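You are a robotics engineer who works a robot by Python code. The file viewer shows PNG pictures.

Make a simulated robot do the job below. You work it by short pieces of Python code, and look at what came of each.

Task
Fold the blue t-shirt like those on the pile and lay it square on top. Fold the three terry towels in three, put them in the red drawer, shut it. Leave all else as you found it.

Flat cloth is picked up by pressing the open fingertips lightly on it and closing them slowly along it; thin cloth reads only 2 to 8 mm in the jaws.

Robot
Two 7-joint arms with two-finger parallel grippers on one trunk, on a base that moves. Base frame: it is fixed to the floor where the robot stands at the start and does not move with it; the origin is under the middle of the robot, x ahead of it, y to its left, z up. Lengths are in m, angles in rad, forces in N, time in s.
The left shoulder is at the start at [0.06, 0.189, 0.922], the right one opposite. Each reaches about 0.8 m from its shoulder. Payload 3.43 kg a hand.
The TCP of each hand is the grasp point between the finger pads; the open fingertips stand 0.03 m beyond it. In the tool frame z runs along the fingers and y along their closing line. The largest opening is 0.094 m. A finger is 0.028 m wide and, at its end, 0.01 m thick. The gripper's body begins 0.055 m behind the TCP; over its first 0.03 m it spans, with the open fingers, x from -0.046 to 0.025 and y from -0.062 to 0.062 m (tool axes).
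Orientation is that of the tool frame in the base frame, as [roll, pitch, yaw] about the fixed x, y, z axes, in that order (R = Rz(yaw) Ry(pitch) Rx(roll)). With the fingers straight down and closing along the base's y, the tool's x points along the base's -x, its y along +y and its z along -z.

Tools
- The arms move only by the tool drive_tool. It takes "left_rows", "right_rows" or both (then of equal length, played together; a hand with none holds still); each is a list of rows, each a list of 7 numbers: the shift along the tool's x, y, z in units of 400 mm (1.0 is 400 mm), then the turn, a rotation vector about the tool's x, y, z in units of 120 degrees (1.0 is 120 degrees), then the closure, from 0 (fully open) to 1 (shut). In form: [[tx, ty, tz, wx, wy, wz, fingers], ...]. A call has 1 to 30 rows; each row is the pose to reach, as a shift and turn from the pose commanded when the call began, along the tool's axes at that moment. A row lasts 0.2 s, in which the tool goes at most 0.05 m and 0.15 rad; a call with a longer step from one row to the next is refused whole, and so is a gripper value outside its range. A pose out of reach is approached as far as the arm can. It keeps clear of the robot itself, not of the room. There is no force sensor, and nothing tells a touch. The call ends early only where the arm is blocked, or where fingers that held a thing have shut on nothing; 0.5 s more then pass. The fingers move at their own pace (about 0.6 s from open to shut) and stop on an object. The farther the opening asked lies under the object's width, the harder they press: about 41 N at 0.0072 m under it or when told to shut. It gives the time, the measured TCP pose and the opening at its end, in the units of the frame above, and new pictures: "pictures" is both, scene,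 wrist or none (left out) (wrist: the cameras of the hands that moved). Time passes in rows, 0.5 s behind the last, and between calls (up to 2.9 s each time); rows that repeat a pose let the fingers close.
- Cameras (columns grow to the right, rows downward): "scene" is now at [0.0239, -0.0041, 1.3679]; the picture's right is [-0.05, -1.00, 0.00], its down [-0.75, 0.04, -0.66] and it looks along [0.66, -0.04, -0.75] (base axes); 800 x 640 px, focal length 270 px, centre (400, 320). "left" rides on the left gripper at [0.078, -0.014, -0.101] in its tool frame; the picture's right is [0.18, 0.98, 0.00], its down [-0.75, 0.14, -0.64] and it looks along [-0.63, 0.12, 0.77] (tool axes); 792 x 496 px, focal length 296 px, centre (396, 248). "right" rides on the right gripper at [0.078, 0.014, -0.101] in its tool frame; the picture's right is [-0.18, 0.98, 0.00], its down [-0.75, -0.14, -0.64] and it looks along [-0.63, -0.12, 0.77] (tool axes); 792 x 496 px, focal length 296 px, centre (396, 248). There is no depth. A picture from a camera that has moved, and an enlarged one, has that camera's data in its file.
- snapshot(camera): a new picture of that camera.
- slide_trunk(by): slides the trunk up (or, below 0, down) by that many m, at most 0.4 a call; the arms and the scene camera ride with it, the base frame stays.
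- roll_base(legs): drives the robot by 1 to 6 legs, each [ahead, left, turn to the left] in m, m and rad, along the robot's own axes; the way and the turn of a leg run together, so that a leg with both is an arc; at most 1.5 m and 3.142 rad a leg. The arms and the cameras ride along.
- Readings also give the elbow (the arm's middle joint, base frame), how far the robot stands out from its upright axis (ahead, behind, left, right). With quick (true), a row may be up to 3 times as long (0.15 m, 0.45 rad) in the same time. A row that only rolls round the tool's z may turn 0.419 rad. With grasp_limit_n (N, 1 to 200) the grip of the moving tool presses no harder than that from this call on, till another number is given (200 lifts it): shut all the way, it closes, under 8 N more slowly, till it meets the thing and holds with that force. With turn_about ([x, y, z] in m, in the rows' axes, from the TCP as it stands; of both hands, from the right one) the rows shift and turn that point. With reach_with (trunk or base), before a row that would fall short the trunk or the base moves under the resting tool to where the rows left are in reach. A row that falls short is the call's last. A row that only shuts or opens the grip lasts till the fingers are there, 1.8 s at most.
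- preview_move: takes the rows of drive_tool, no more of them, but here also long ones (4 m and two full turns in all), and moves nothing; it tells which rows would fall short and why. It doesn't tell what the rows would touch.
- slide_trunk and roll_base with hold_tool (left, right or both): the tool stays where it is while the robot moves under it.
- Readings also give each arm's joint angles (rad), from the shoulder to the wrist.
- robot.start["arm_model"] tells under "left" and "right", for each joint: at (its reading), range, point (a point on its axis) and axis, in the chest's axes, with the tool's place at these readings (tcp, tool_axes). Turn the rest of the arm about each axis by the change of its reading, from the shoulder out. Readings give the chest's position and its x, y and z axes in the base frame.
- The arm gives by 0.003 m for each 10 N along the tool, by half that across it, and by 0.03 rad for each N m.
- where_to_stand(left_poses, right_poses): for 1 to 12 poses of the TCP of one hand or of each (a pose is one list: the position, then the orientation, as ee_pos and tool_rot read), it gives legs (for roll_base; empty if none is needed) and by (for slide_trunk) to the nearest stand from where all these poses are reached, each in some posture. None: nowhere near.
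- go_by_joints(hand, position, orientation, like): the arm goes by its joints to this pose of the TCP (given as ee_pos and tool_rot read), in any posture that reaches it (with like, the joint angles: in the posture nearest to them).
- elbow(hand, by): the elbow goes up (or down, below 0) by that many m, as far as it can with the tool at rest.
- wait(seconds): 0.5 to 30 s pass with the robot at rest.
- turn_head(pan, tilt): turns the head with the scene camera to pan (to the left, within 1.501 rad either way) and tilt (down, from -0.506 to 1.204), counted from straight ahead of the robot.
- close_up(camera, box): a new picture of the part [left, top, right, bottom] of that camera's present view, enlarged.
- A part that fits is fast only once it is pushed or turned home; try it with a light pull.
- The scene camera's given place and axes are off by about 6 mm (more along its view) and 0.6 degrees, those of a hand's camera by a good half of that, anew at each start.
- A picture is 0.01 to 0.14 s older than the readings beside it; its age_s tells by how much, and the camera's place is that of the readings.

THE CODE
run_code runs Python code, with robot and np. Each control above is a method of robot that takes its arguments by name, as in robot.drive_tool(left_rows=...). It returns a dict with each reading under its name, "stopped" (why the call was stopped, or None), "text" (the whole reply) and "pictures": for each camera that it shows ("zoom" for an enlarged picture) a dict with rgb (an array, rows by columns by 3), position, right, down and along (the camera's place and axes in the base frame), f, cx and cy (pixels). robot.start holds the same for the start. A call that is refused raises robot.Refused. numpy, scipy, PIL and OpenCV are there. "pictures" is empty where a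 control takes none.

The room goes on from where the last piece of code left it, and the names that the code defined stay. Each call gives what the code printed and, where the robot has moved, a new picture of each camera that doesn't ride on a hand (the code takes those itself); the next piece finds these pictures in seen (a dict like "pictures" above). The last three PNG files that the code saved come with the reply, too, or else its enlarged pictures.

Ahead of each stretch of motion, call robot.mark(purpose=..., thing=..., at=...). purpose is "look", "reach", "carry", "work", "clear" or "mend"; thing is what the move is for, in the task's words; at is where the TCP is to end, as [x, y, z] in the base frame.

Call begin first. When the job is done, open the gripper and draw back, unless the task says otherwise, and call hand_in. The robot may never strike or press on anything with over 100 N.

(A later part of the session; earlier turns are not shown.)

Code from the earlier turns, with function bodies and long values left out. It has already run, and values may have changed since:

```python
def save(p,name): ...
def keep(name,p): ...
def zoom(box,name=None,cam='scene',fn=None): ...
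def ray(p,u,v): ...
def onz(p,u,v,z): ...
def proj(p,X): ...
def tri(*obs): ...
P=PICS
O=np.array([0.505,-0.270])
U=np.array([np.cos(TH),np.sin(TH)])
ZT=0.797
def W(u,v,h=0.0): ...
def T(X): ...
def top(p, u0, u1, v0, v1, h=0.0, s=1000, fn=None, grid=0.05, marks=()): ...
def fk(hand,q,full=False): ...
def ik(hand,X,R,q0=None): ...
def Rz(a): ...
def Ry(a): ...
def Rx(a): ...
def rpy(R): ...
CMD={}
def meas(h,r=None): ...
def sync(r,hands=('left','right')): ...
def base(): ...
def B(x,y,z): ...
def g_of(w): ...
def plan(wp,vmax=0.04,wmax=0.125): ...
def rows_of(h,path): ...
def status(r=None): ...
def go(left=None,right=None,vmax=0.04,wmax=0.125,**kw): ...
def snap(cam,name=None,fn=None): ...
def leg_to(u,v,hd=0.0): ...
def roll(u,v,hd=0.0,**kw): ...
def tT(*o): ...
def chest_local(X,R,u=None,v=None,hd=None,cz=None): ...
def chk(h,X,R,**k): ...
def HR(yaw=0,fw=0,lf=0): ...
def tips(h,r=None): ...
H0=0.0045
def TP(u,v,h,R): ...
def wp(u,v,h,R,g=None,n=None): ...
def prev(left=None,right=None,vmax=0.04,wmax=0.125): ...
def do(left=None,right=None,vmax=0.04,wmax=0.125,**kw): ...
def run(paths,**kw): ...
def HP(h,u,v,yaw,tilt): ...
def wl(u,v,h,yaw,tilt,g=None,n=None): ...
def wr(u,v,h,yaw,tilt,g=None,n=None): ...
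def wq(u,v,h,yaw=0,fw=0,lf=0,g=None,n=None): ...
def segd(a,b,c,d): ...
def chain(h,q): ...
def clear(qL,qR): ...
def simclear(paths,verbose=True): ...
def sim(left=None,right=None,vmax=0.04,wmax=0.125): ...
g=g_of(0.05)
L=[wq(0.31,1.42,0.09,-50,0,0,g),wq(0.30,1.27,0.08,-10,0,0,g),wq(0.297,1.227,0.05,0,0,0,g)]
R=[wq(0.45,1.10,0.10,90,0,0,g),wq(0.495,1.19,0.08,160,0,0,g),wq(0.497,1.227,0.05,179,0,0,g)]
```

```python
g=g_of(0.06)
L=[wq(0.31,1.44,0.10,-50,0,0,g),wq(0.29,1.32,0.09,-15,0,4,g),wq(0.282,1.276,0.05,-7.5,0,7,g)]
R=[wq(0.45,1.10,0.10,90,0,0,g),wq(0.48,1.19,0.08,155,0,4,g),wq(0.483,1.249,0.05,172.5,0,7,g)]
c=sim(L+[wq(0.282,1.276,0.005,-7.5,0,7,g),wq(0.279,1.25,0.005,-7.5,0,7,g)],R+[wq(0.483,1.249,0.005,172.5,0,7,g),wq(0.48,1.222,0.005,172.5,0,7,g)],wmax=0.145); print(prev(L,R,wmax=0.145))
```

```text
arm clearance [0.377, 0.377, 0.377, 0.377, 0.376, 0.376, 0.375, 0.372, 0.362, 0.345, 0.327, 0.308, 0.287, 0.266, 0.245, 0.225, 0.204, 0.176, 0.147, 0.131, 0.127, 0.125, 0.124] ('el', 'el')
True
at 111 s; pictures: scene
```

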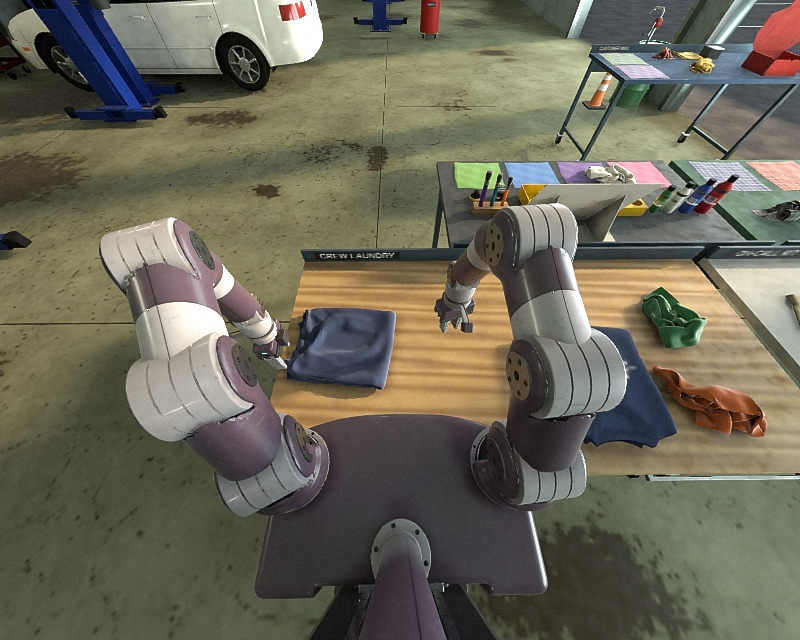

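```python
print('earlier',clear([-0.511,1.134,0.309,1.007,0.0,0.689,-2.559],[-0.447,0.668,0.625,1.777,0.009,0.072,0.433]))
robot.mark(purpose='reach',thing='folded blue t-shirt, fold end',at=list(L[-1][0]))
go(L,R,wmax=0.145)
snap('left','l4','a.png');snap('right','r4','b.png');zoom([520,300,700,460],'pile2');top(P['pile2'],0,0.55,0.35,0.9,h=0.058,s=1400,fn='c.png');
```

```text
earlier [(np.float64(0.081), 'el', 'fore'), (np.float64(0.085), 'fore', 'fore'), (np.float64(0.086), 'el', 'el'), (np.float64(0.098), 'fore', 'el')]
left T [0.2829 1.2695 0.0841] err [ 0.2 -3.  -0.2] rot err 0.009 w 0.06 q [-0.529, 0.304, 0.934, 1.681, -0.37, 0.309, 0.766]
right T [0.4829 1.2447 0.0837] err [-0.2 -0.6 -0.6] rot err 0.004 w 0.06 q [-0.415, 0.979, 0.363, 1.058, 0.173, 0.695, -2.733]
t 115.5 base T [-0.0367  1.2075] hd -0.006 chest z 1.1706 stop None
at 115 s; pictures: scene, a.png, b.png, c.png
```

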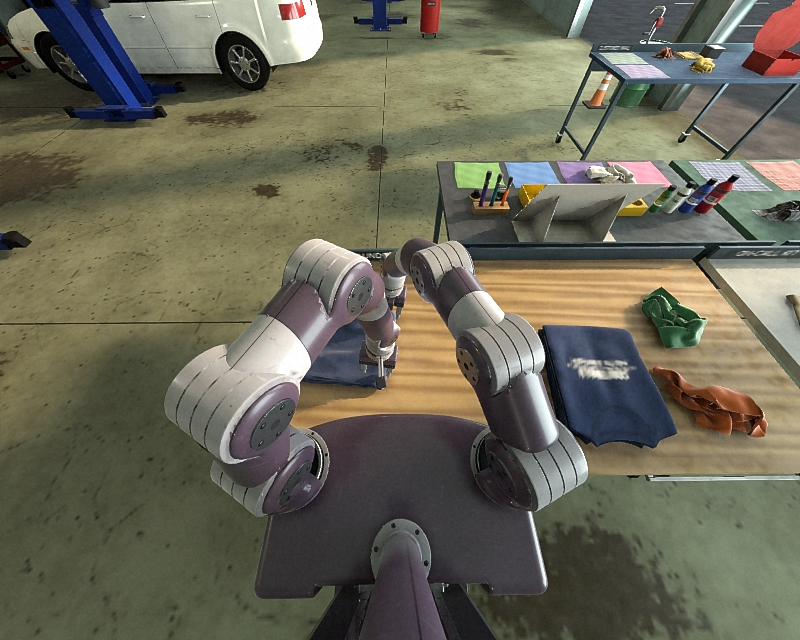

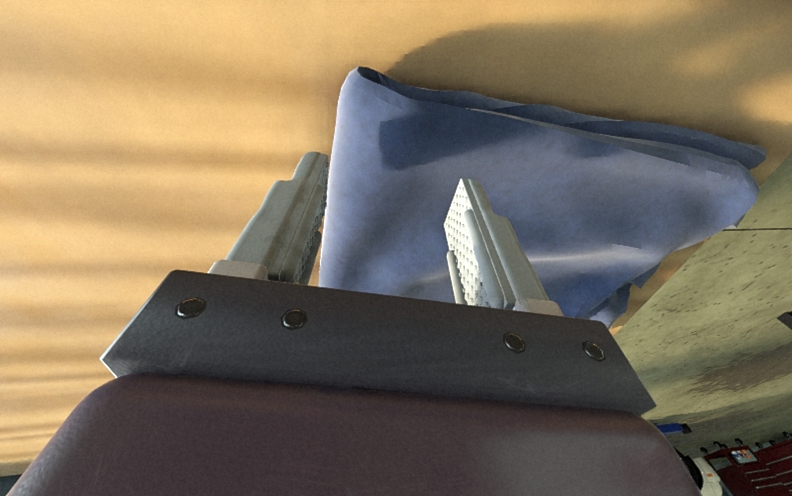

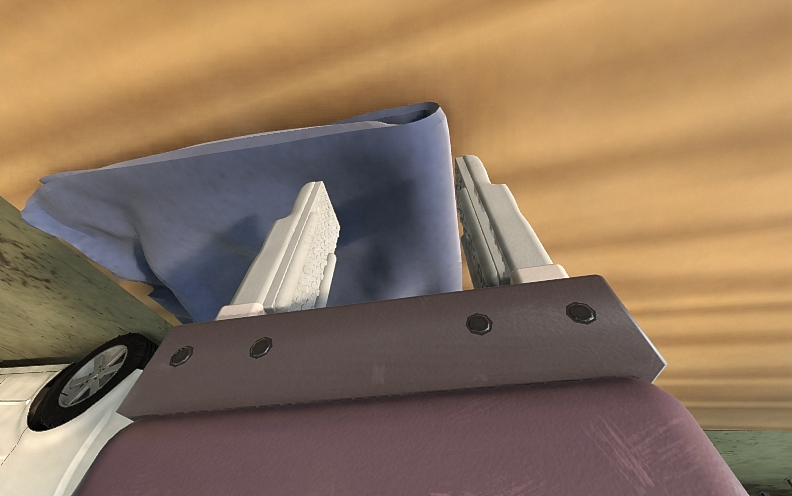

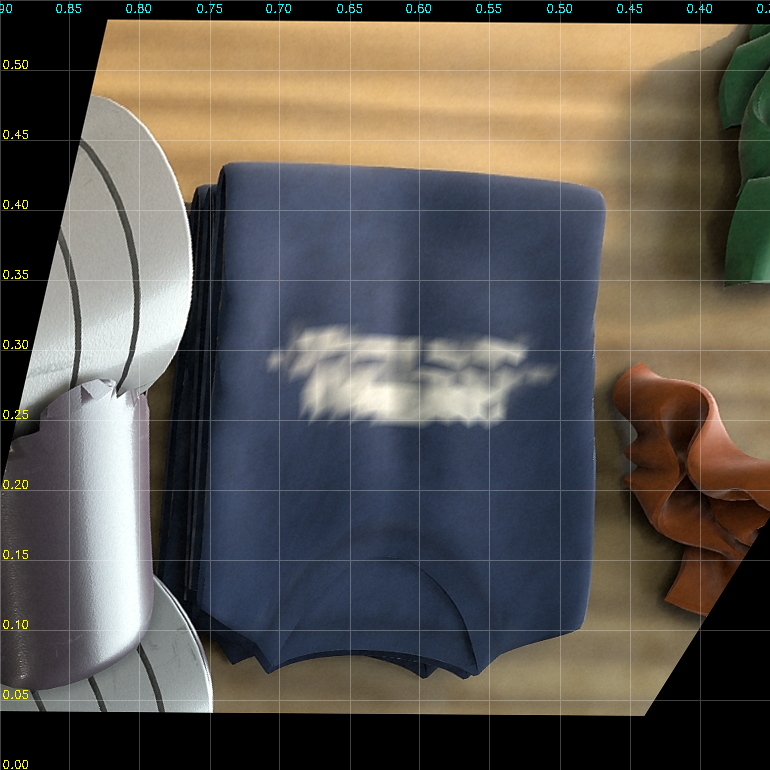

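```python
for pt in [(340,95),(331,160),(322,250),(358,68)]: print('L',pt,T(onz(P['l4'],*pt,ZT+0.016)))
for pt in [(446,120),(453,170),(460,250),(436,103)]: print('R',pt,T(onz(P['r4'],*pt,ZT+0.016)))
def uv2px(p,u,v,h): return proj(p,W(u,v,h))
for nm,a,b in [('collarL',(0.058,0.688),(0.069,0.707)),('collarR',(0.053,0.548),(0.067,0.560)),('neck',(0.143,0.617),(0.152,0.622)),('print L',(0.285,0.711),(0.290,0.707)),('print R',(0.28,0.511),(0.283,0.503)),('shR',(0.099,0.484),(0.102,0.484)),('farL',(0.424,0.738),(0.431,0.738))]:
    print(nm,tT((P['s3p'],*uv2px(P['s3p'],*a,0.055)),(P['pile2'],*uv2px(P['pile2'],*b,0.058))))
```

```text
L (340, 95) [0.2427 1.2469 0.016 ]
L (331, 160) [0.2775 1.2396 0.016 ]
L (322, 250) [0.3457 1.2278 0.016 ]
L (358, 68) [0.2304 1.2563 0.016 ]
R (446, 120) [0.5035 1.2171 0.016 ]
R (453, 170) [0.4742 1.219  0.016 ]
R (460, 250) [0.4105 1.2263 0.016 ]
R (436, 103) [0.5132 1.2202 0.016 ]
collarL (array([0.0702, 0.6964, 0.0412]), [0.001, 0.001])
collarR (array([0.0654, 0.5517, 0.0449]), [0.0038, 0.0038])
neck (array([0.1508, 0.6188, 0.0507]), [0.0032, 0.0032])
print L (array([0.2868, 0.7093, 0.0576]), [0.0034, 0.0034])
print R (array([0.2788, 0.5085, 0.0604]), [0.0034, 0.0034])
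shR (array([0.1008, 0.4834, 0.0556]), [0.0019, 0.0019])
farL (array([0.4294, 0.7385, 0.0548]), [0.0034, 0.0034])
at 115 s; pictures: none, as the robot has not moved
```

```python
robot.mark(purpose='work',thing='folded blue t-shirt, grip the fold end',at=list(TP(0.277,1.242,0.007,HR(-7.5))))
L=[wq(0.278,1.266,0.03,-7.5,0,7,None,2),wq(0.278,1.266,0.0055,-7.5,0,7,None,2),wq(0.278,1.266,0.0055,-7.5,0,7,None,1),wq(0.275,1.242,0.007,-7.5,0,7,1.0,8),(None,None,1.0,1)]
R=[wq(0.481,1.243,0.03,172.5,0,7,None,2),wq(0.481,1.243,0.0055,172.5,0,7,None,2),wq(0.481,1.243,0.0055,172.5,0,7,None,1),wq(0.478,1.219,0.007,172.5,0,7,1.0,8),(None,None,1.0,1)]
assert sim(L,R)>0.11
do(L,R)
snap('left','l4','a.png');snap('right','r4','b.png');zoom([270,280,430,408],'z',fn='c.png');
```

```text
arm clearance [0.128, 0.126, 0.124, 0.122, 0.122, 0.122, 0.122, 0.122, 0.121, 0.121, 0.121, 0.121, 0.121, 0.121] ('el', 'el')
left T [0.2759 1.2359 0.0425] err [ 0.3 -2.6  1.2] rot err 0.007 w 0.0084 q [-0.63, 0.45, 0.976, 1.529, -0.377, 0.283, 0.876]
right T [0.4779 1.2149 0.0443] err [-0.2 -0.4  3. ] rot err 0.010 w 0.0068 q [-0.36, 1.019, 0.417, 1.063, 0.215, 0.602, -2.833]
t 118.5 base T [-0.0367  1.2076] hd -0.006 chest z 1.1704 stop None
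at 119 s; pictures: scene, a.png, b.png, c.png
```

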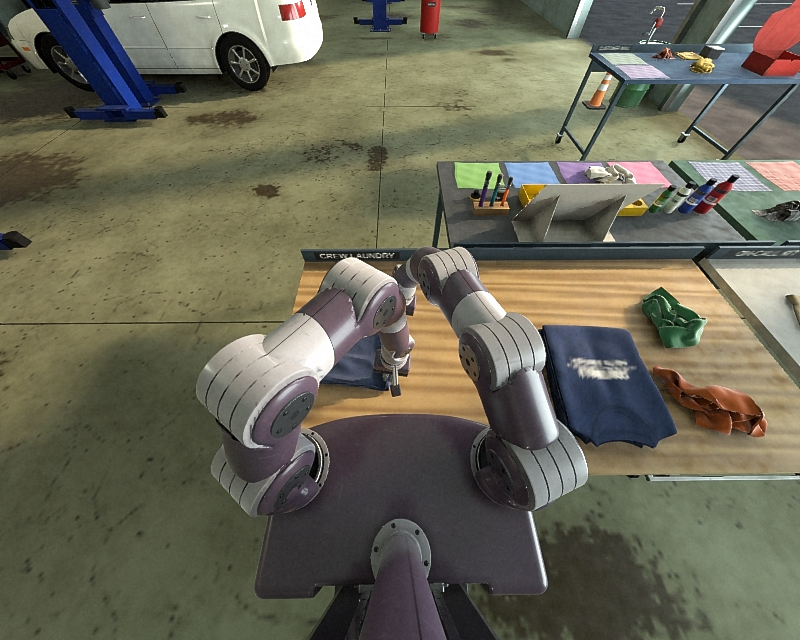

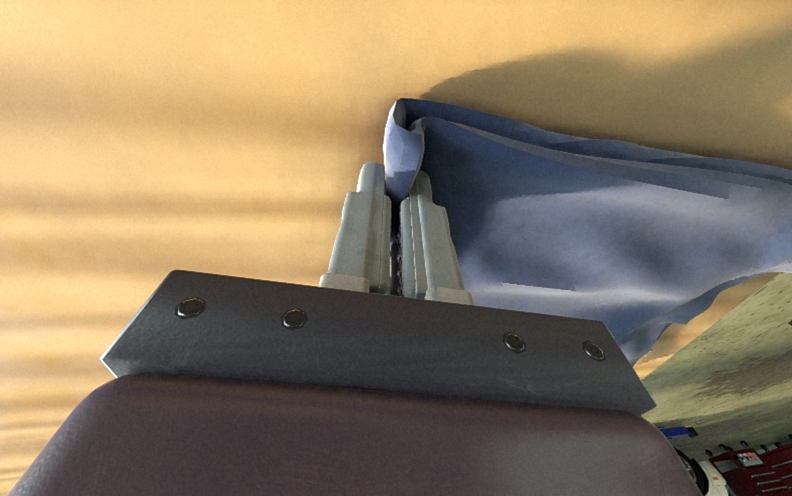

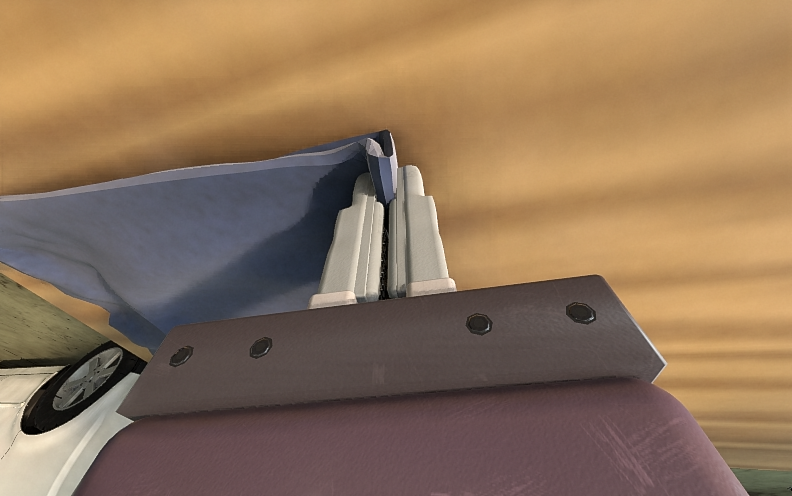

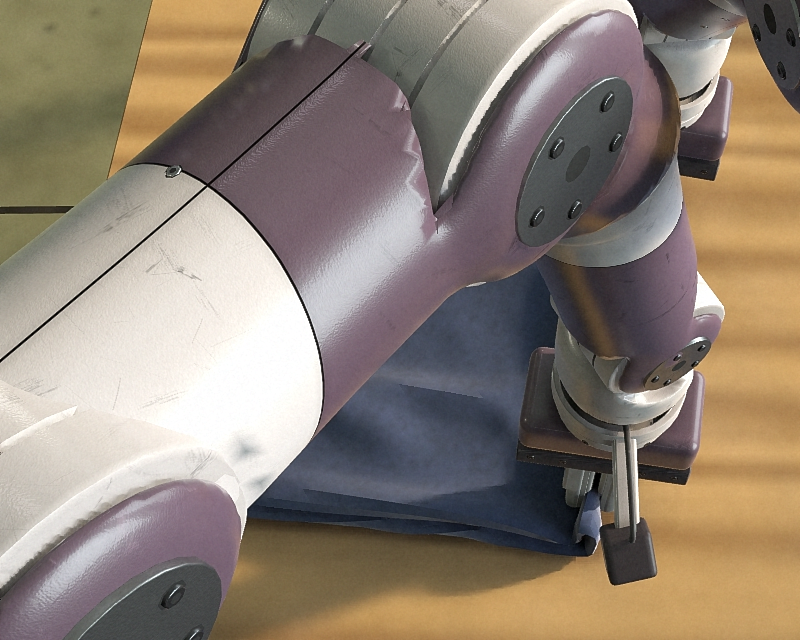

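```python
robot.mark(purpose='carry',thing='folded blue t-shirt',at=list(TP(0.275,1.242,0.24,HR(-7.5))))
r=robot.slide_trunk(by=0.23); sync(r); status()
snap('left','l4','a.png');snap('right','r4','b.png');zoom([270,280,430,408],'z',fn='c.png')
cz=r['chest position'][2]
for bu in (-0.2,-0.15,-0.1,-0.05):
    out=[]
    for (u,h,fw) in [(0.07,0.44,0),(0.07,0.44,15),(0.25,0.25,-10),(0.41,0.08,0),(0.41,0.08,-20),(0.41,0.08,-35)]:
        R=HR(-93,fw); x,rr=chest_local(TP(u,0.71,h,R),R,u=bu,v=0.61); q,e1,e2=ik('left',x,rr,[-0.2,0.6,0.4,1.6,0,0.5,-1.4]); out.append(round(e1*1000+e2*200))
    print(bu,out)
```

```text
left T [0.2769 1.2353 0.2711] err [0. 0. 0.] rot err 0.000 w 0.0084 q [-0.63, 0.459, 0.946, 1.555, -0.382, 0.276, 0.881]
right T [0.4785 1.2143 0.2705] err [0. 0. 0.] rot err 0.000 w 0.0068 q [-0.361, 1.031, 0.387, 1.086, 0.209, 0.599, -2.826]
t 121.8 base T [-0.0367  1.2075] hd -0.006 chest z 1.3975 stop None
-0.2 [0, 0, 0, 33, 111, 174]
-0.15 [0, 20, 0, 0, 70, 135]
-0.1 [14, 50, 0, 0, 33, 99]
-0.05 [47, 61, 0, 0, 0, 66]
at 122 s; pictures: scene, a.png, b.png, c.png
```

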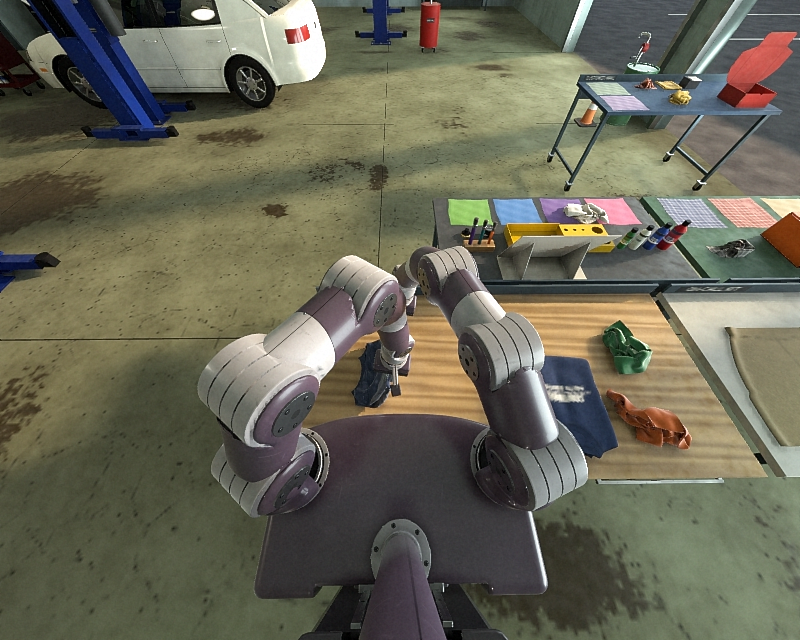

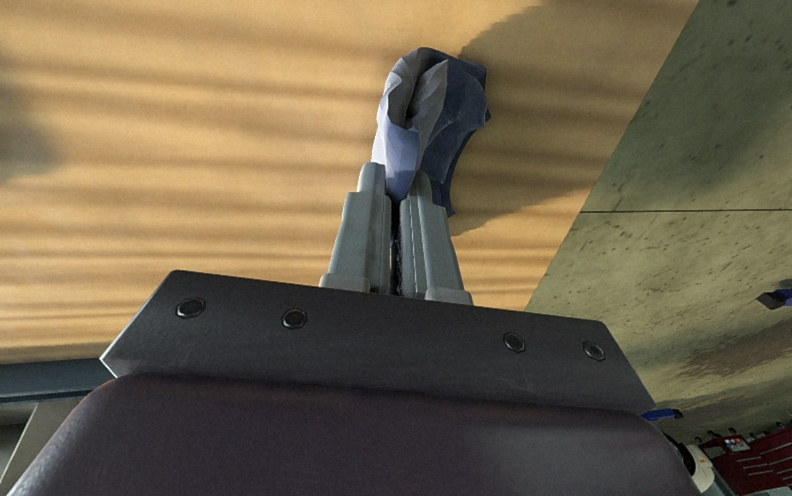

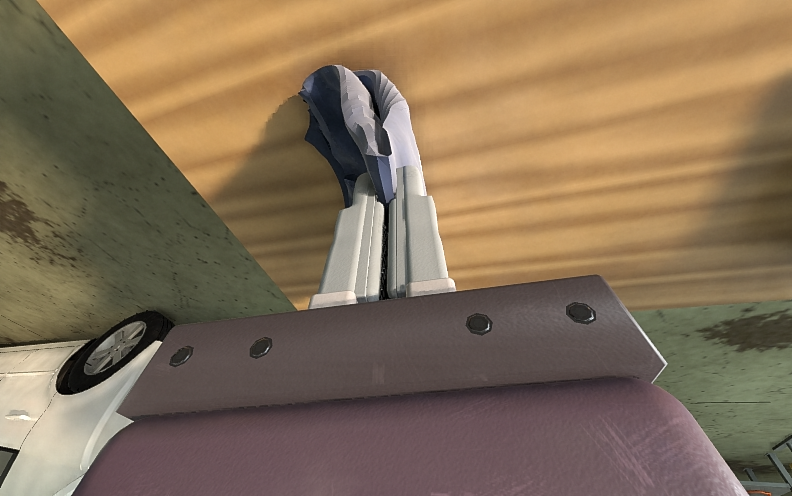

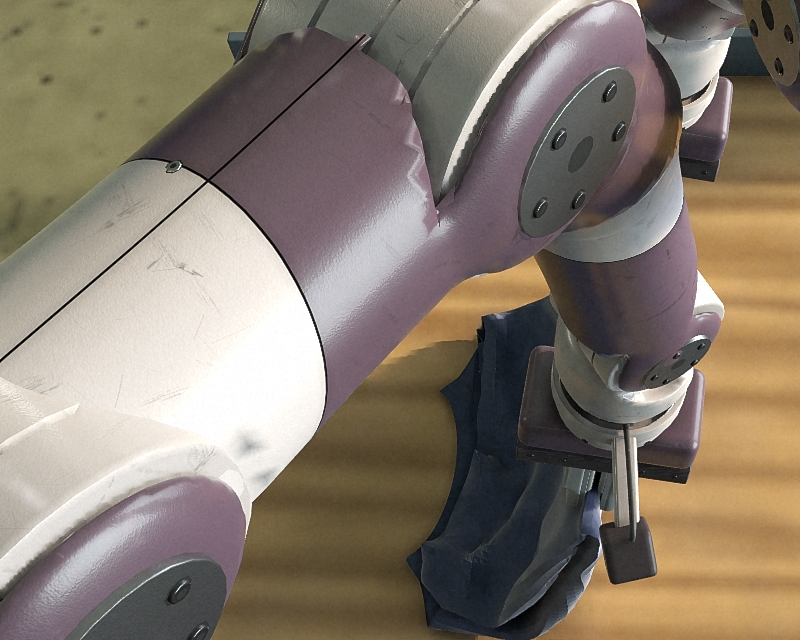

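```python
def tipT(h):
    X,R=CMD[h]; t=T(X+0.03*R[:,2]); t[2]-=H0; return t
a,b_=tipT('left'),tipT('right'); print(a,b_)
c0=(a+b_)[:2]/2; half=np.linalg.norm((b_-a)[:2])/2; ang0=np.degrees(np.arctan2(*(b_-a)[1::-1])); print(c0,half,ang0)
def pair(c,h,ang,fw=0,lf=0,g=None,n=None):
    e=np.array([np.cos(np.radians(ang)),np.sin(np.radians(ang))]); l=np.array(c)-half*e; r_=np.array(c)+half*e
    return wq(l[0],l[1],h,ang-1.5,fw,lf,g,n),wq(r_[0],r_[1],h,ang+178.5,fw,lf,g,n)
seq=[pair((0.37,1.24),0.32,ang0-2,0,3),pair((0.35,1.235),0.39,ang0-18,0,0),pair((0.32,1.22),0.44,-58),pair((0.295,1.2075),0.45,-93)]
L=[s[0] for s in seq];R=[s[1] for s in seq]
c=sim(L,R,vmax=0.03,wmax=0.1); ok=prev(L,R,vmax=0.03,wmax=0.1)
if ok and c>0.11:
    robot.mark(purpose='carry',thing='folded blue t-shirt',at=list(L[-1][0]))
    go(L,R,vmax=0.03,wmax=0.1)
    snap('left','l4','a.png');snap('right','r4','b.png');zoom([300,260,500,420],'z',fn='c.png')
```

```text
[0.2768 1.2391 0.2368] [0.4785 1.218  0.2362]
[0.3777 1.2286] 0.10139022510715309 -5.960963233565244
arm clearance [0.122, 0.13, 0.139, 0.153, 0.169, 0.177, 0.181, 0.186, 0.192, 0.197, 0.2, 0.2, 0.199, 0.198, 0.197, 0.197, 0.198, 0.2, 0.203] ('fore', 'el')
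left T [0.2984 1.3097 0.4847] err [-1.6  1.3  0.2] rot err 0.009 w 0.008 q [-0.3, -0.049, 0.55, 2.002, 0.0, 0.632, -1.339]
right T [0.2887 1.1066 0.4855] err [-0.9  0.6  1. ] rot err 0.005 w 0.0065 q [-0.321, -0.077, 0.562, 2.018, -0.002, 0.634, -1.18]
t 126.3 base T [-0.0367  1.2075] hd -0.006 chest z 1.4019 stop None
at 128 s; pictures: scene, a.png, b.png, c.png
```

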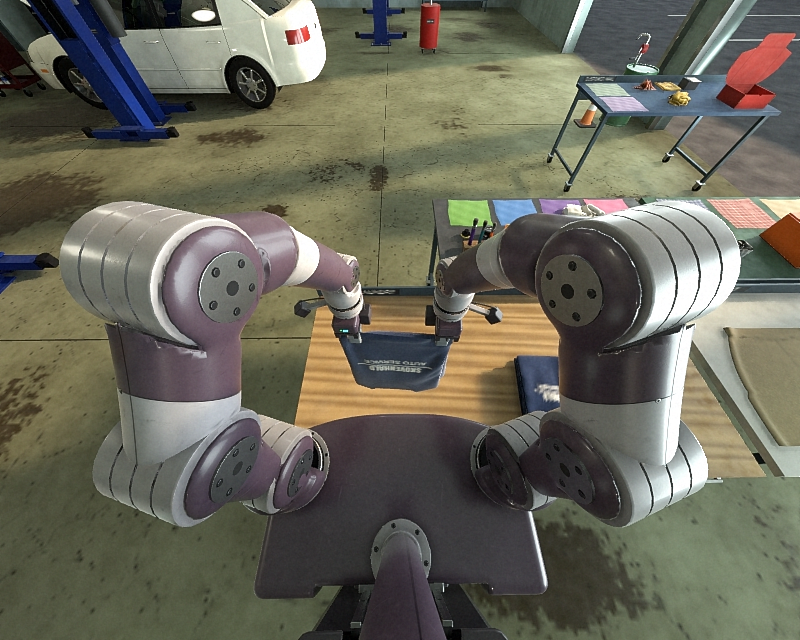

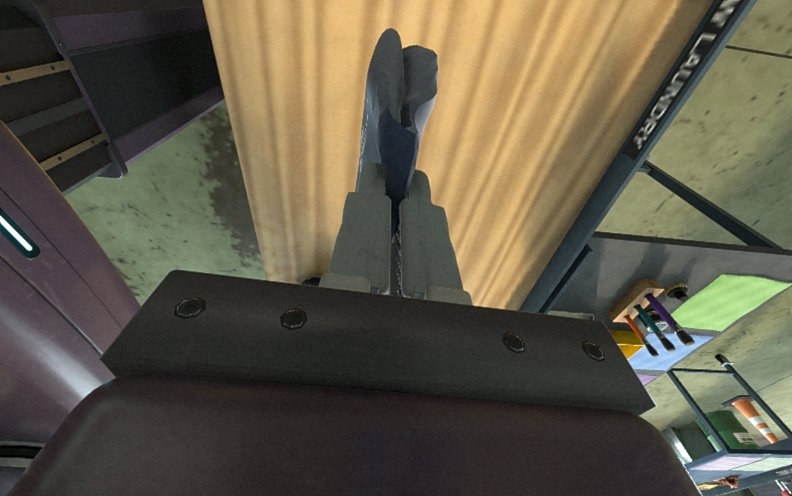

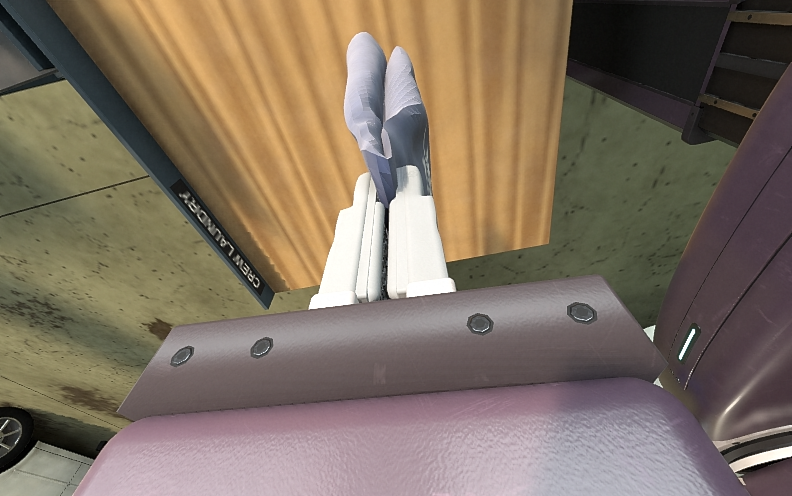

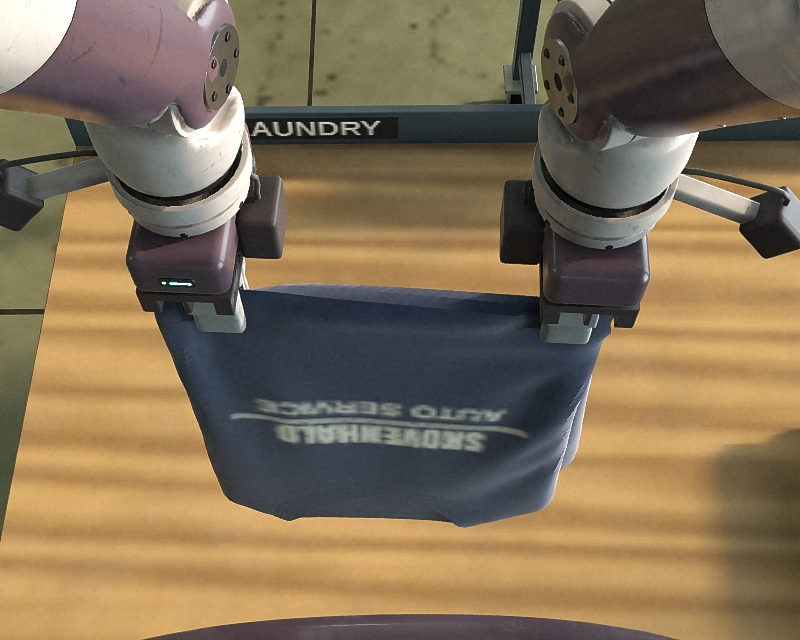

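```python
def onu(p,px,py,u):
    o,d=ray(p,px,py); t=(u-(o[:2]-O)@U)/(d[:2]@U); return T(o+d*t)
for u in (0.28,0.295,0.31):
    print(u,[onu(P['z'],*pt,u).round(3) for pt in [(288,519),(462,527),(226,498),(548,505),(160,320),(612,330)]])
```

```text
0.28 [array([0.28 , 1.304, 0.112]), array([0.28 , 1.151, 0.087]), array([0.28 , 1.351, 0.167]), array([0.28 , 1.08 , 0.144]), array([0.28 , 1.348, 0.478]), array([0.28 , 1.078, 0.461])]
0.295 [array([0.295, 1.309, 0.067]), array([0.295, 1.148, 0.04 ]), array([0.295, 1.358, 0.125]), array([0.295, 1.074, 0.1  ]), array([0.295, 1.355, 0.45 ]), array([0.295, 1.072, 0.433])]
0.31 [array([0.31 , 1.314, 0.021]), array([ 0.31 ,  1.145, -0.007]), array([0.31 , 1.365, 0.082]), array([0.31 , 1.068, 0.056]), array([0.31 , 1.362, 0.422]), array([0.31 , 1.065, 0.405])]
at 128 s; pictures: none, as the robot has not moved
```

```python
robot.mark(purpose='carry',thing='folded blue t-shirt to the pile',at=list(TP(0.065,0.72,0.45,HR(-93))))
r=roll(-0.27,0.617)
snap('left','l4','a.png');snap('right','r4','b.png');zoom([300,260,500,420],'z',fn='c.png')
print(tipT('left'),tipT('right'))
```

```text
left T [0.0657 0.7282 0.4843] err [0. 0. 0.] rot err 0.000 w 0.008 q [-0.304, -0.045, 0.548, 1.997, -0.005, 0.639, -1.337]
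right T [0.0561 0.5256 0.4854] err [0. 0. 0.] rot err 0.000 w 0.0065 q [-0.319, -0.077, 0.562, 2.018, -0.002, 0.634, -1.183]
t 131.7 base T [-0.2723  0.6236] hd -0.004 chest z 1.4017 stop None
[0.0658 0.7282 0.4498] [0.0562 0.5256 0.4509]
at 133 s; pictures: scene, a.png, b.png, c.png
```

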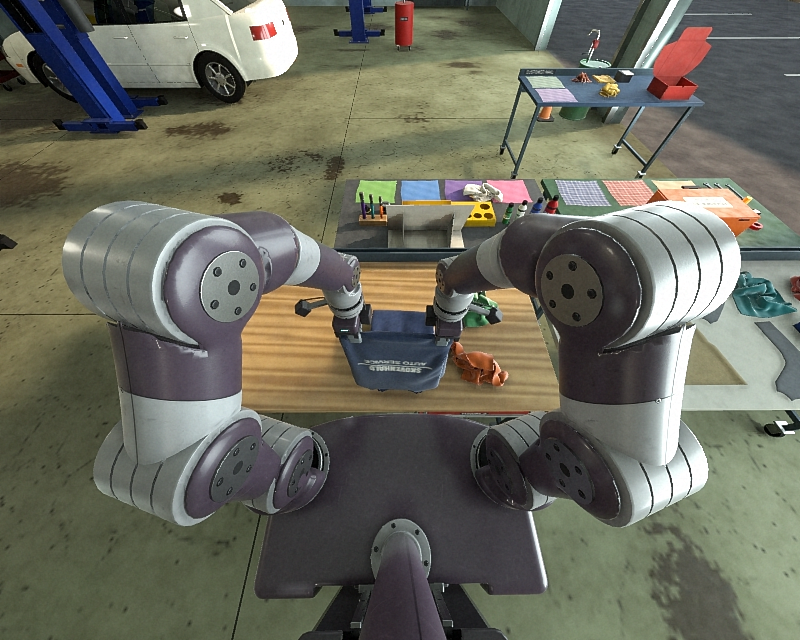

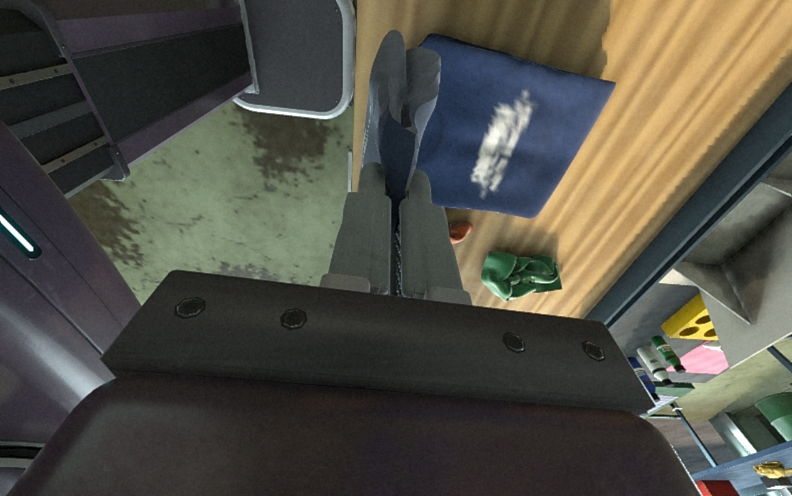

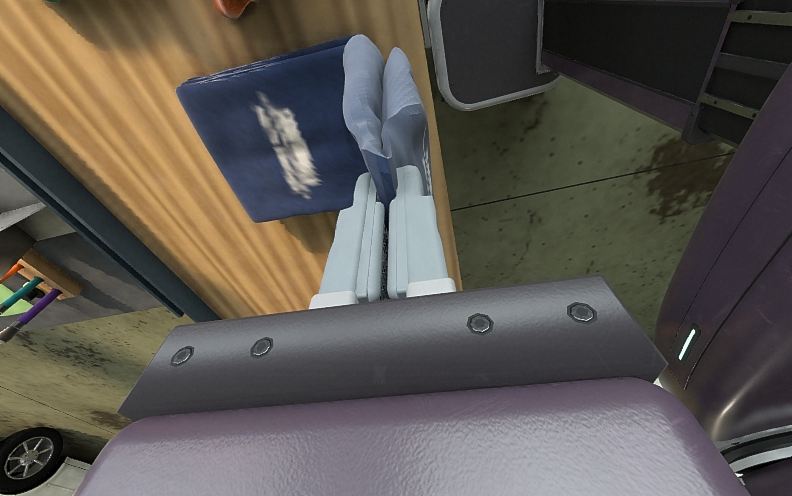

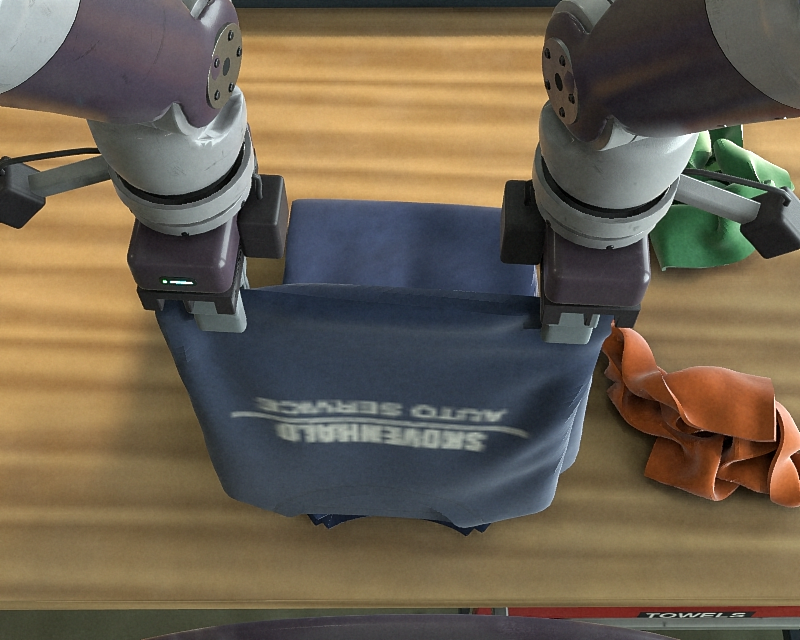

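```python
print('farL',tT((P['l4'],614,83),(P['r4'],254,221)),'farR',tT((P['l4'],534,216),(P['r4'],177,90)))
print('scene',T(onz(P['z'],292,201,ZT+0.055)),'nearL',T(onz(P['l4'],430,35,ZT+0.05)))
def vc(u): return 0.614-0.045*(u-0.10)
seq=[pair((0.06,vc(0.06)),0.415,-93,n=2),pair((0.105,vc(0.105)),0.365,-93,n=3),pair((0.17,vc(0.17)),0.30,-93,-4,n=3),pair((0.235,vc(0.235)),0.238,-93,-8,n=4)]
L=[s[0] for s in seq];R=[s[1] for s in seq]
print(prev(L,R,vmax=0.03),sim(L,R,vmax=0.03))
```

```text
farL (array([0.4409, 0.7374, 0.0301]), [0.0064, 0.0064]) farR (array([0.4148, 0.4666, 0.034 ]), [0.008, 0.008])
scene [0.4247 0.7425 0.055 ] nearL [0.1125 0.7706 0.05  ]
arm clearance [0.203, 0.203, 0.203, 0.203, 0.203, 0.203, 0.203, 0.203, 0.203, 0.203, 0.203, 0.203, 0.203] ('fore', 'fore')
True 0.203
at 137 s; pictures: scene
```

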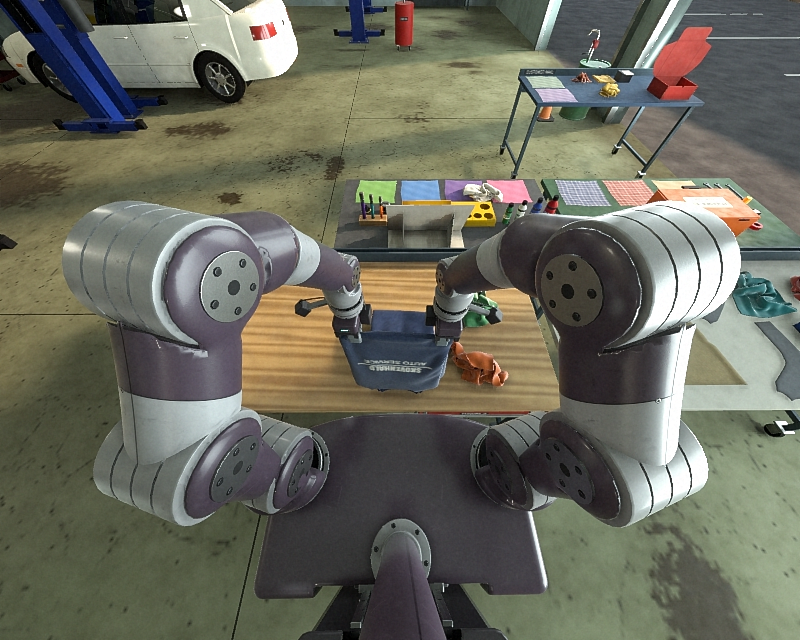

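```python
robot.mark(purpose='carry',thing='folded blue t-shirt onto the pile',at=list(L[-1][0]))
go(L,R,vmax=0.03)
snap('left','l4','a.png');snap('right','r4','b.png');zoom([330,290,470,402],'z',fn='c.png');
```

```text
left T [0.2449 0.708  0.2725] err [ 0.1 -1.3  0.3] rot err 0.003 w 0.008 q [-0.213, 1.054, 0.391, 1.03, 0.038, 0.799, -1.463]
right T [0.2338 0.5048 0.2717] err [-0.5 -1.8 -0.5] rot err 0.002 w 0.0065 q [-0.148, 0.988, 0.45, 1.096, 0.026, 0.742, -1.367]
t 140.9 base T [-0.2723  0.6235] hd -0.004 chest z 1.4018 stop None
at 141 s; pictures: scene, a.png, b.png, c.png
```

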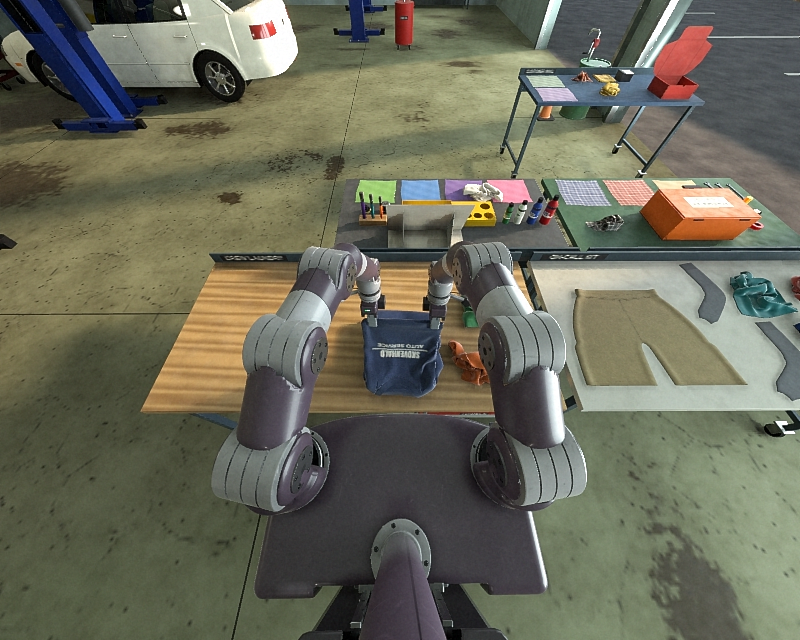

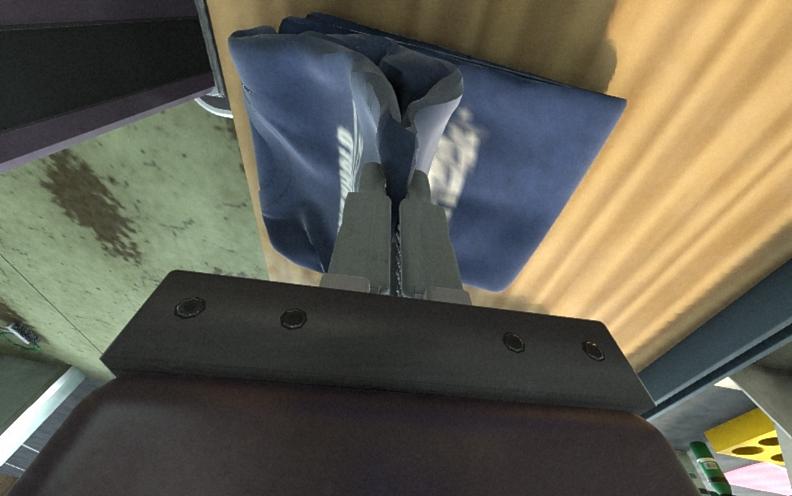

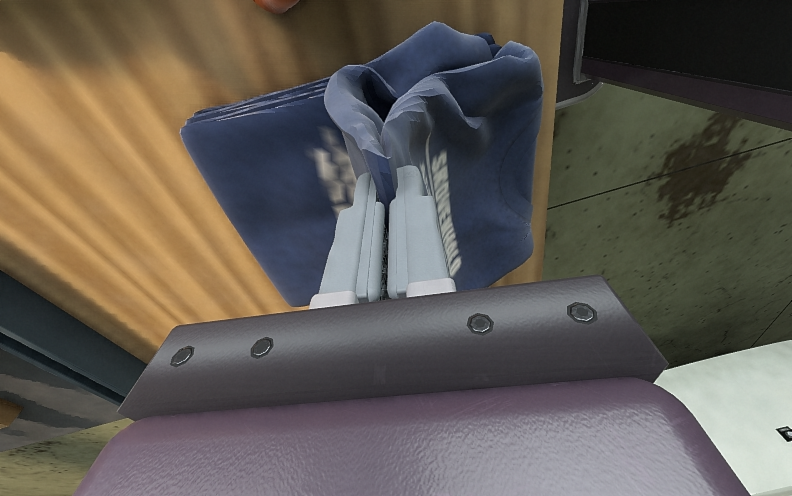

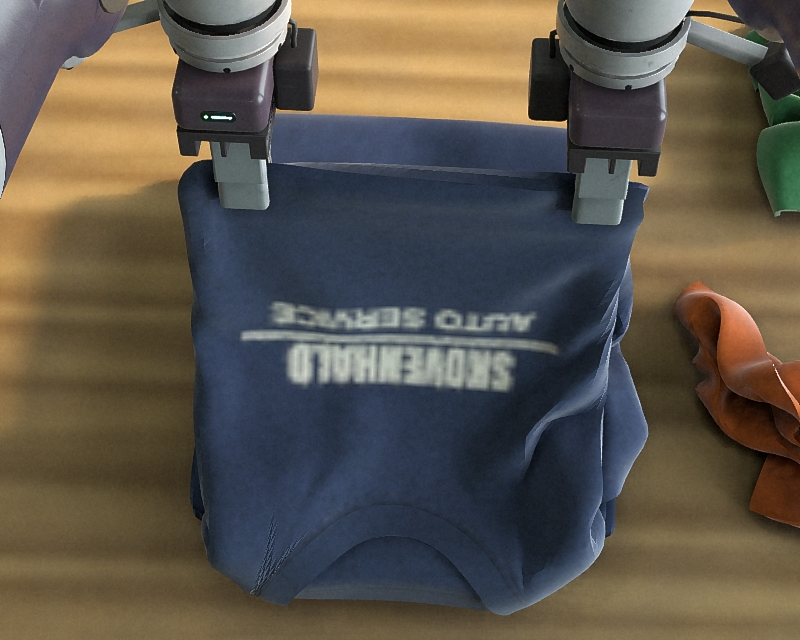

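```python
robot.mark(purpose='carry',thing='folded blue t-shirt onto the pile',at=list(CMD['left'][0]))
r=robot.roll_base(legs=[[0.20,0.0,0.0]],hold_tool='both'); sync(r); status()
seq=[pair((0.29,vc(0.29)),0.195,-93,-10,n=3),pair((0.345,vc(0.345)),0.15,-93,-12,n=3)]
L=[s[0] for s in seq];R=[s[1] for s in seq]
robot.mark(purpose='carry',thing='folded blue t-shirt onto the pile',at=list(L[-1][0]))
do(L,R,vmax=0.03)
snap('left','l4','a.png');snap('right','r4','b.png');zoom([330,320,470,432],'z',fn='c.png');
```

```text
left T [0.2425 0.7076 0.2733] err [0. 0. 0.] rot err 0.000 w 0.008 q [-0.354, 0.532, 0.815, 1.702, 0.19, 0.227, -1.48]
right T [0.2316 0.5044 0.2716] err [0. 0. 0.] rot err 0.000 w 0.0065 q [-0.255, 0.49, 0.867, 1.745, 0.168, 0.173, -1.407]
t 145.4 base T [-0.0777  0.6221] hd 0.001 chest z 1.4017 stop None
left T [0.3552 0.7043 0.1835] err [-1.3  0.4 -0.3] rot err 0.002 w 0.008 q [-0.255, 1.107, 0.56, 1.114, 0.098, 0.564, -1.48]
right T [0.3465 0.5018 0.1842] err [ 0.6 -0.1  0.4] rot err 0.005 w 0.0065 q [-0.168, 1.054, 0.614, 1.166, 0.068, 0.51, -1.386]
t 148.2 base T [-0.0779  0.6222] hd 0.001 chest z 1.4017 stop None
at 148 s; pictures: scene, a.png, b.png, c.png
```

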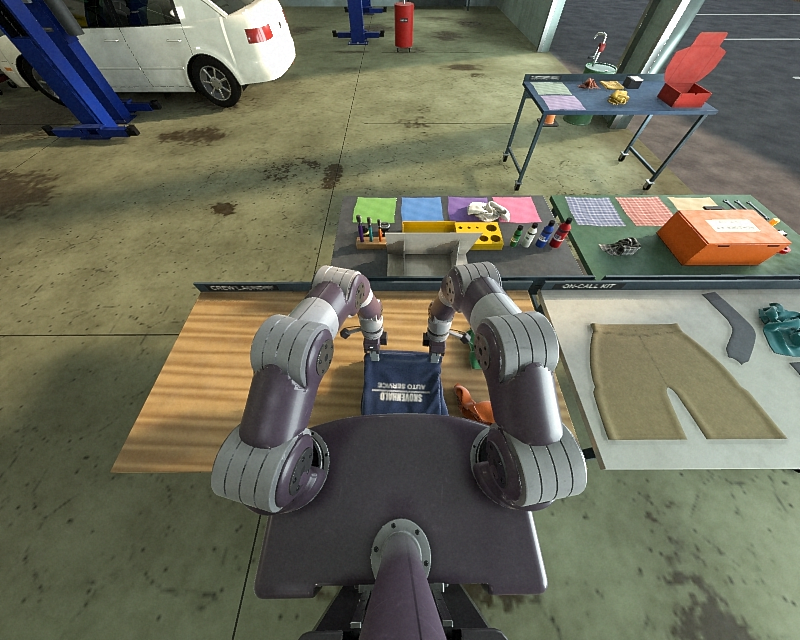

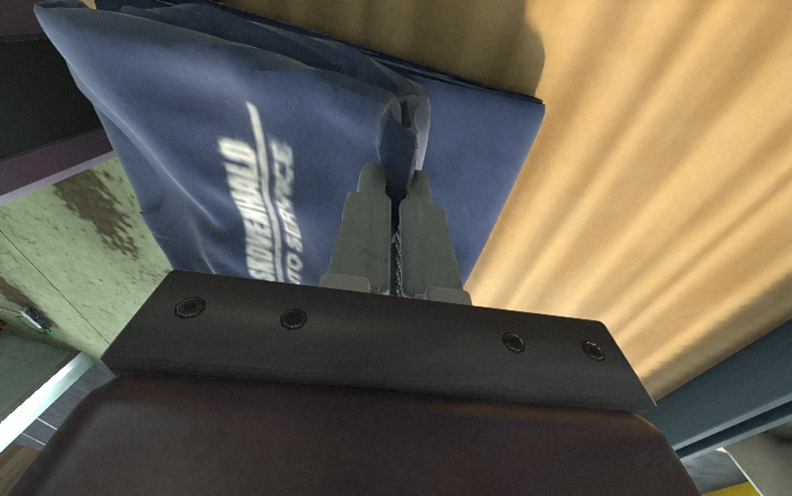

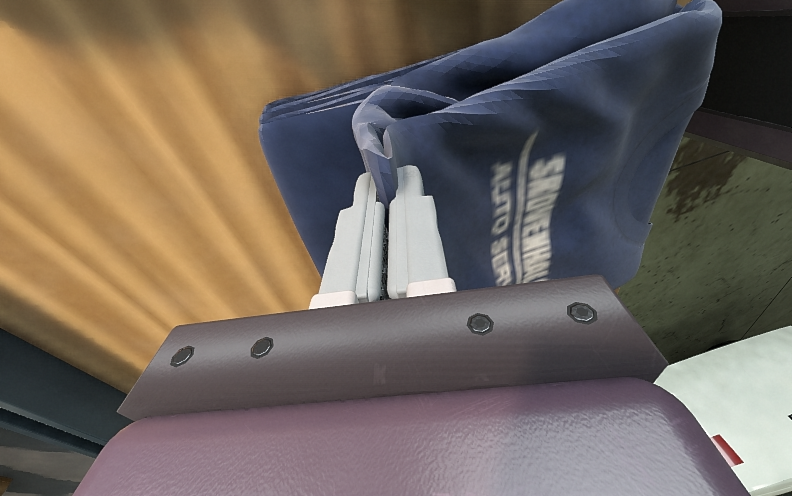

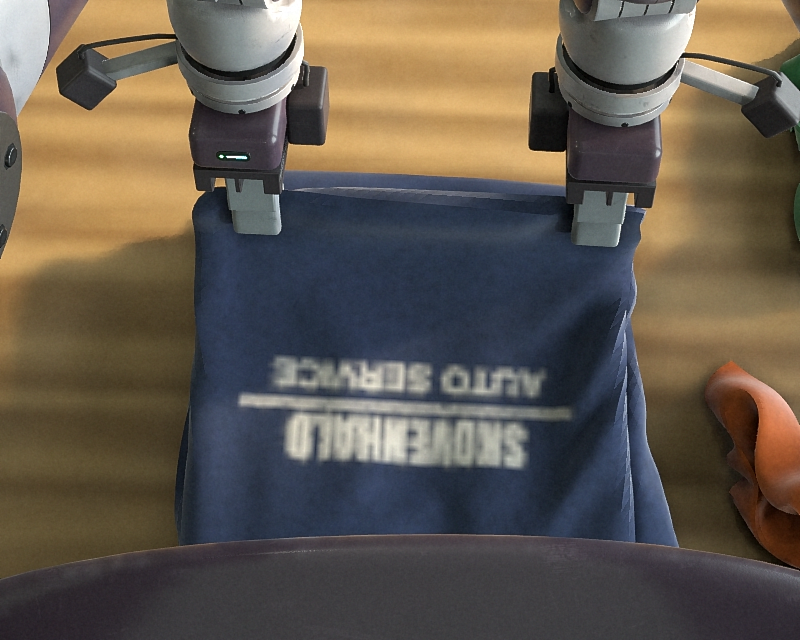

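```python
seq=[pair((0.385,vc(0.385)),0.112,-93,-17,n=3),pair((0.402,vc(0.402)),0.086,-93,-21,n=3)]
L=[s[0] for s in seq];R=[s[1] for s in seq]
robot.mark(purpose='carry',thing='folded blue t-shirt onto the pile',at=list(L[-1][0]))
do(L,R,vmax=0.03)
snap('left','l4','a.png');snap('right','r4','b.png');zoom([330,320,470,432],'z',fn='c.png');
```

```text
6 rows; left hand would fall short: row 5, 6 (row 5: joint 6 at its end (1 is at the shoulder); short by 0.009 m and 0.017 rad; no clear posture reaches the last pose from here; it does with the base 0.1 m ahead and 0.0 to the left; it does with the tool turned by [-0.087, -0.244, 0.0] rad about the base axes; with reach_with the robot looks for a place from which the rows are in reach)
right hand would fall short: row 6 (row 6: joint 6 at its end (1 is at the shoulder); short by 0.007 m and 0.017 rad; the last pose is in reach with the trunk moved by -0.1 m; with reach_with the robot looks for a place from which the rows are in reach)
Traceback (most recent call last):
  File "code67", line 4, in <module>
    do(L,R,vmax=0.03)
    ~~^^^^^^^^^^^^^^^
  File "code24", line 10, in do
    assert prev(left,right,vmax,wmax),'not in reach'
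           ~~~~^^^^^^^^^^^^^^^^^^^^^^
AssertionError: not in reach
at 148 s; pictures: scene
```

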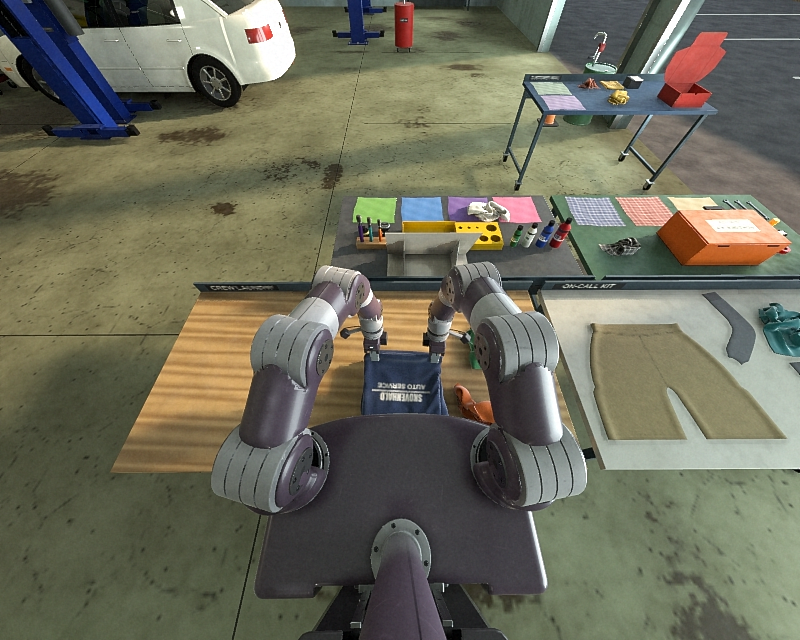

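```python
r=robot.slide_trunk(by=-0.15,hold_tool='both'); sync(r); status()
for tl in (-21,-18,-15,-12):
    seq=[pair((0.385,vc(0.385)),0.112,-93,max(tl,-16),n=3),pair((0.402,vc(0.402)),0.086,-93,tl,n=3)]
    L=[s[0] for s in seq];R=[s[1] for s in seq]
    if prev(L,R,vmax=0.03): break
print(tl); go(L,R,vmax=0.03)
snap('left','l4','a.png');snap('right','r4','b.png');zoom([320,310,480,438],'z',fn='c.png');
```

```text
left T [0.3559 0.7042 0.1848] err [0. 0. 0.] rot err 0.000 w 0.008 q [-0.255, 1.075, 0.586, 1.105, 0.098, 0.576, -1.478]
right T [0.3464 0.5019 0.1852] err [0. 0. 0.] rot err 0.000 w 0.0065 q [-0.168, 1.016, 0.653, 1.152, 0.066, 0.524, -1.384]
t 150.6 base T [-0.0779  0.6222] hd 0.001 chest z 1.3962 stop None
6 rows; left hand would fall short: row 5, 6 (row 5: joint 6 at its end (1 is at the shoulder); short by 0.007 m and 0.017 rad; no clear posture reaches the last pose from here; it does with the base 0.1 m ahead and 0.0 to the left; it does with the tool turned by [-0.087, -0.244, 0.0] rad about the base axes; with reach_with the robot looks for a place from which the rows are in reach)
right hand would fall short: row 6 (row 6: joint 6 at its end (1 is at the shoulder); short by 0.006 m and 0.017 rad; the last pose is in reach with the trunk moved by -0.1 m; with reach_with the robot looks for a place from which the rows are in reach)
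6 rows; left hand would fall short: row 6 (row 6: joint 6 at its end (1 is at the shoulder); short by 0.006 m and 0.017 rad; the last pose is in reach with the trunk moved by -0.1 m; with reach_with the robot looks for a place from which the rows are in reach)
-15
left T [0.4155 0.7021 0.119 ] err [ 0.6  0.4 -0.5] rot err 0.005 w 0.008 q [-0.222, 1.634, 0.239, 0.6, 0.075, 0.927, -1.475]
right T [0.4048 0.4988 0.1196] err [ 0.2 -0.4  0.1] rot err 0.002 w 0.0065 q [-0.136, 1.52, 0.351, 0.695, 0.049, 0.833, -1.396]
t 153.0 base T [-0.0779  0.6222] hd 0.001 chest z 1.3962 stop None
at 154 s; pictures: scene, a.png, b.png, c.png
```

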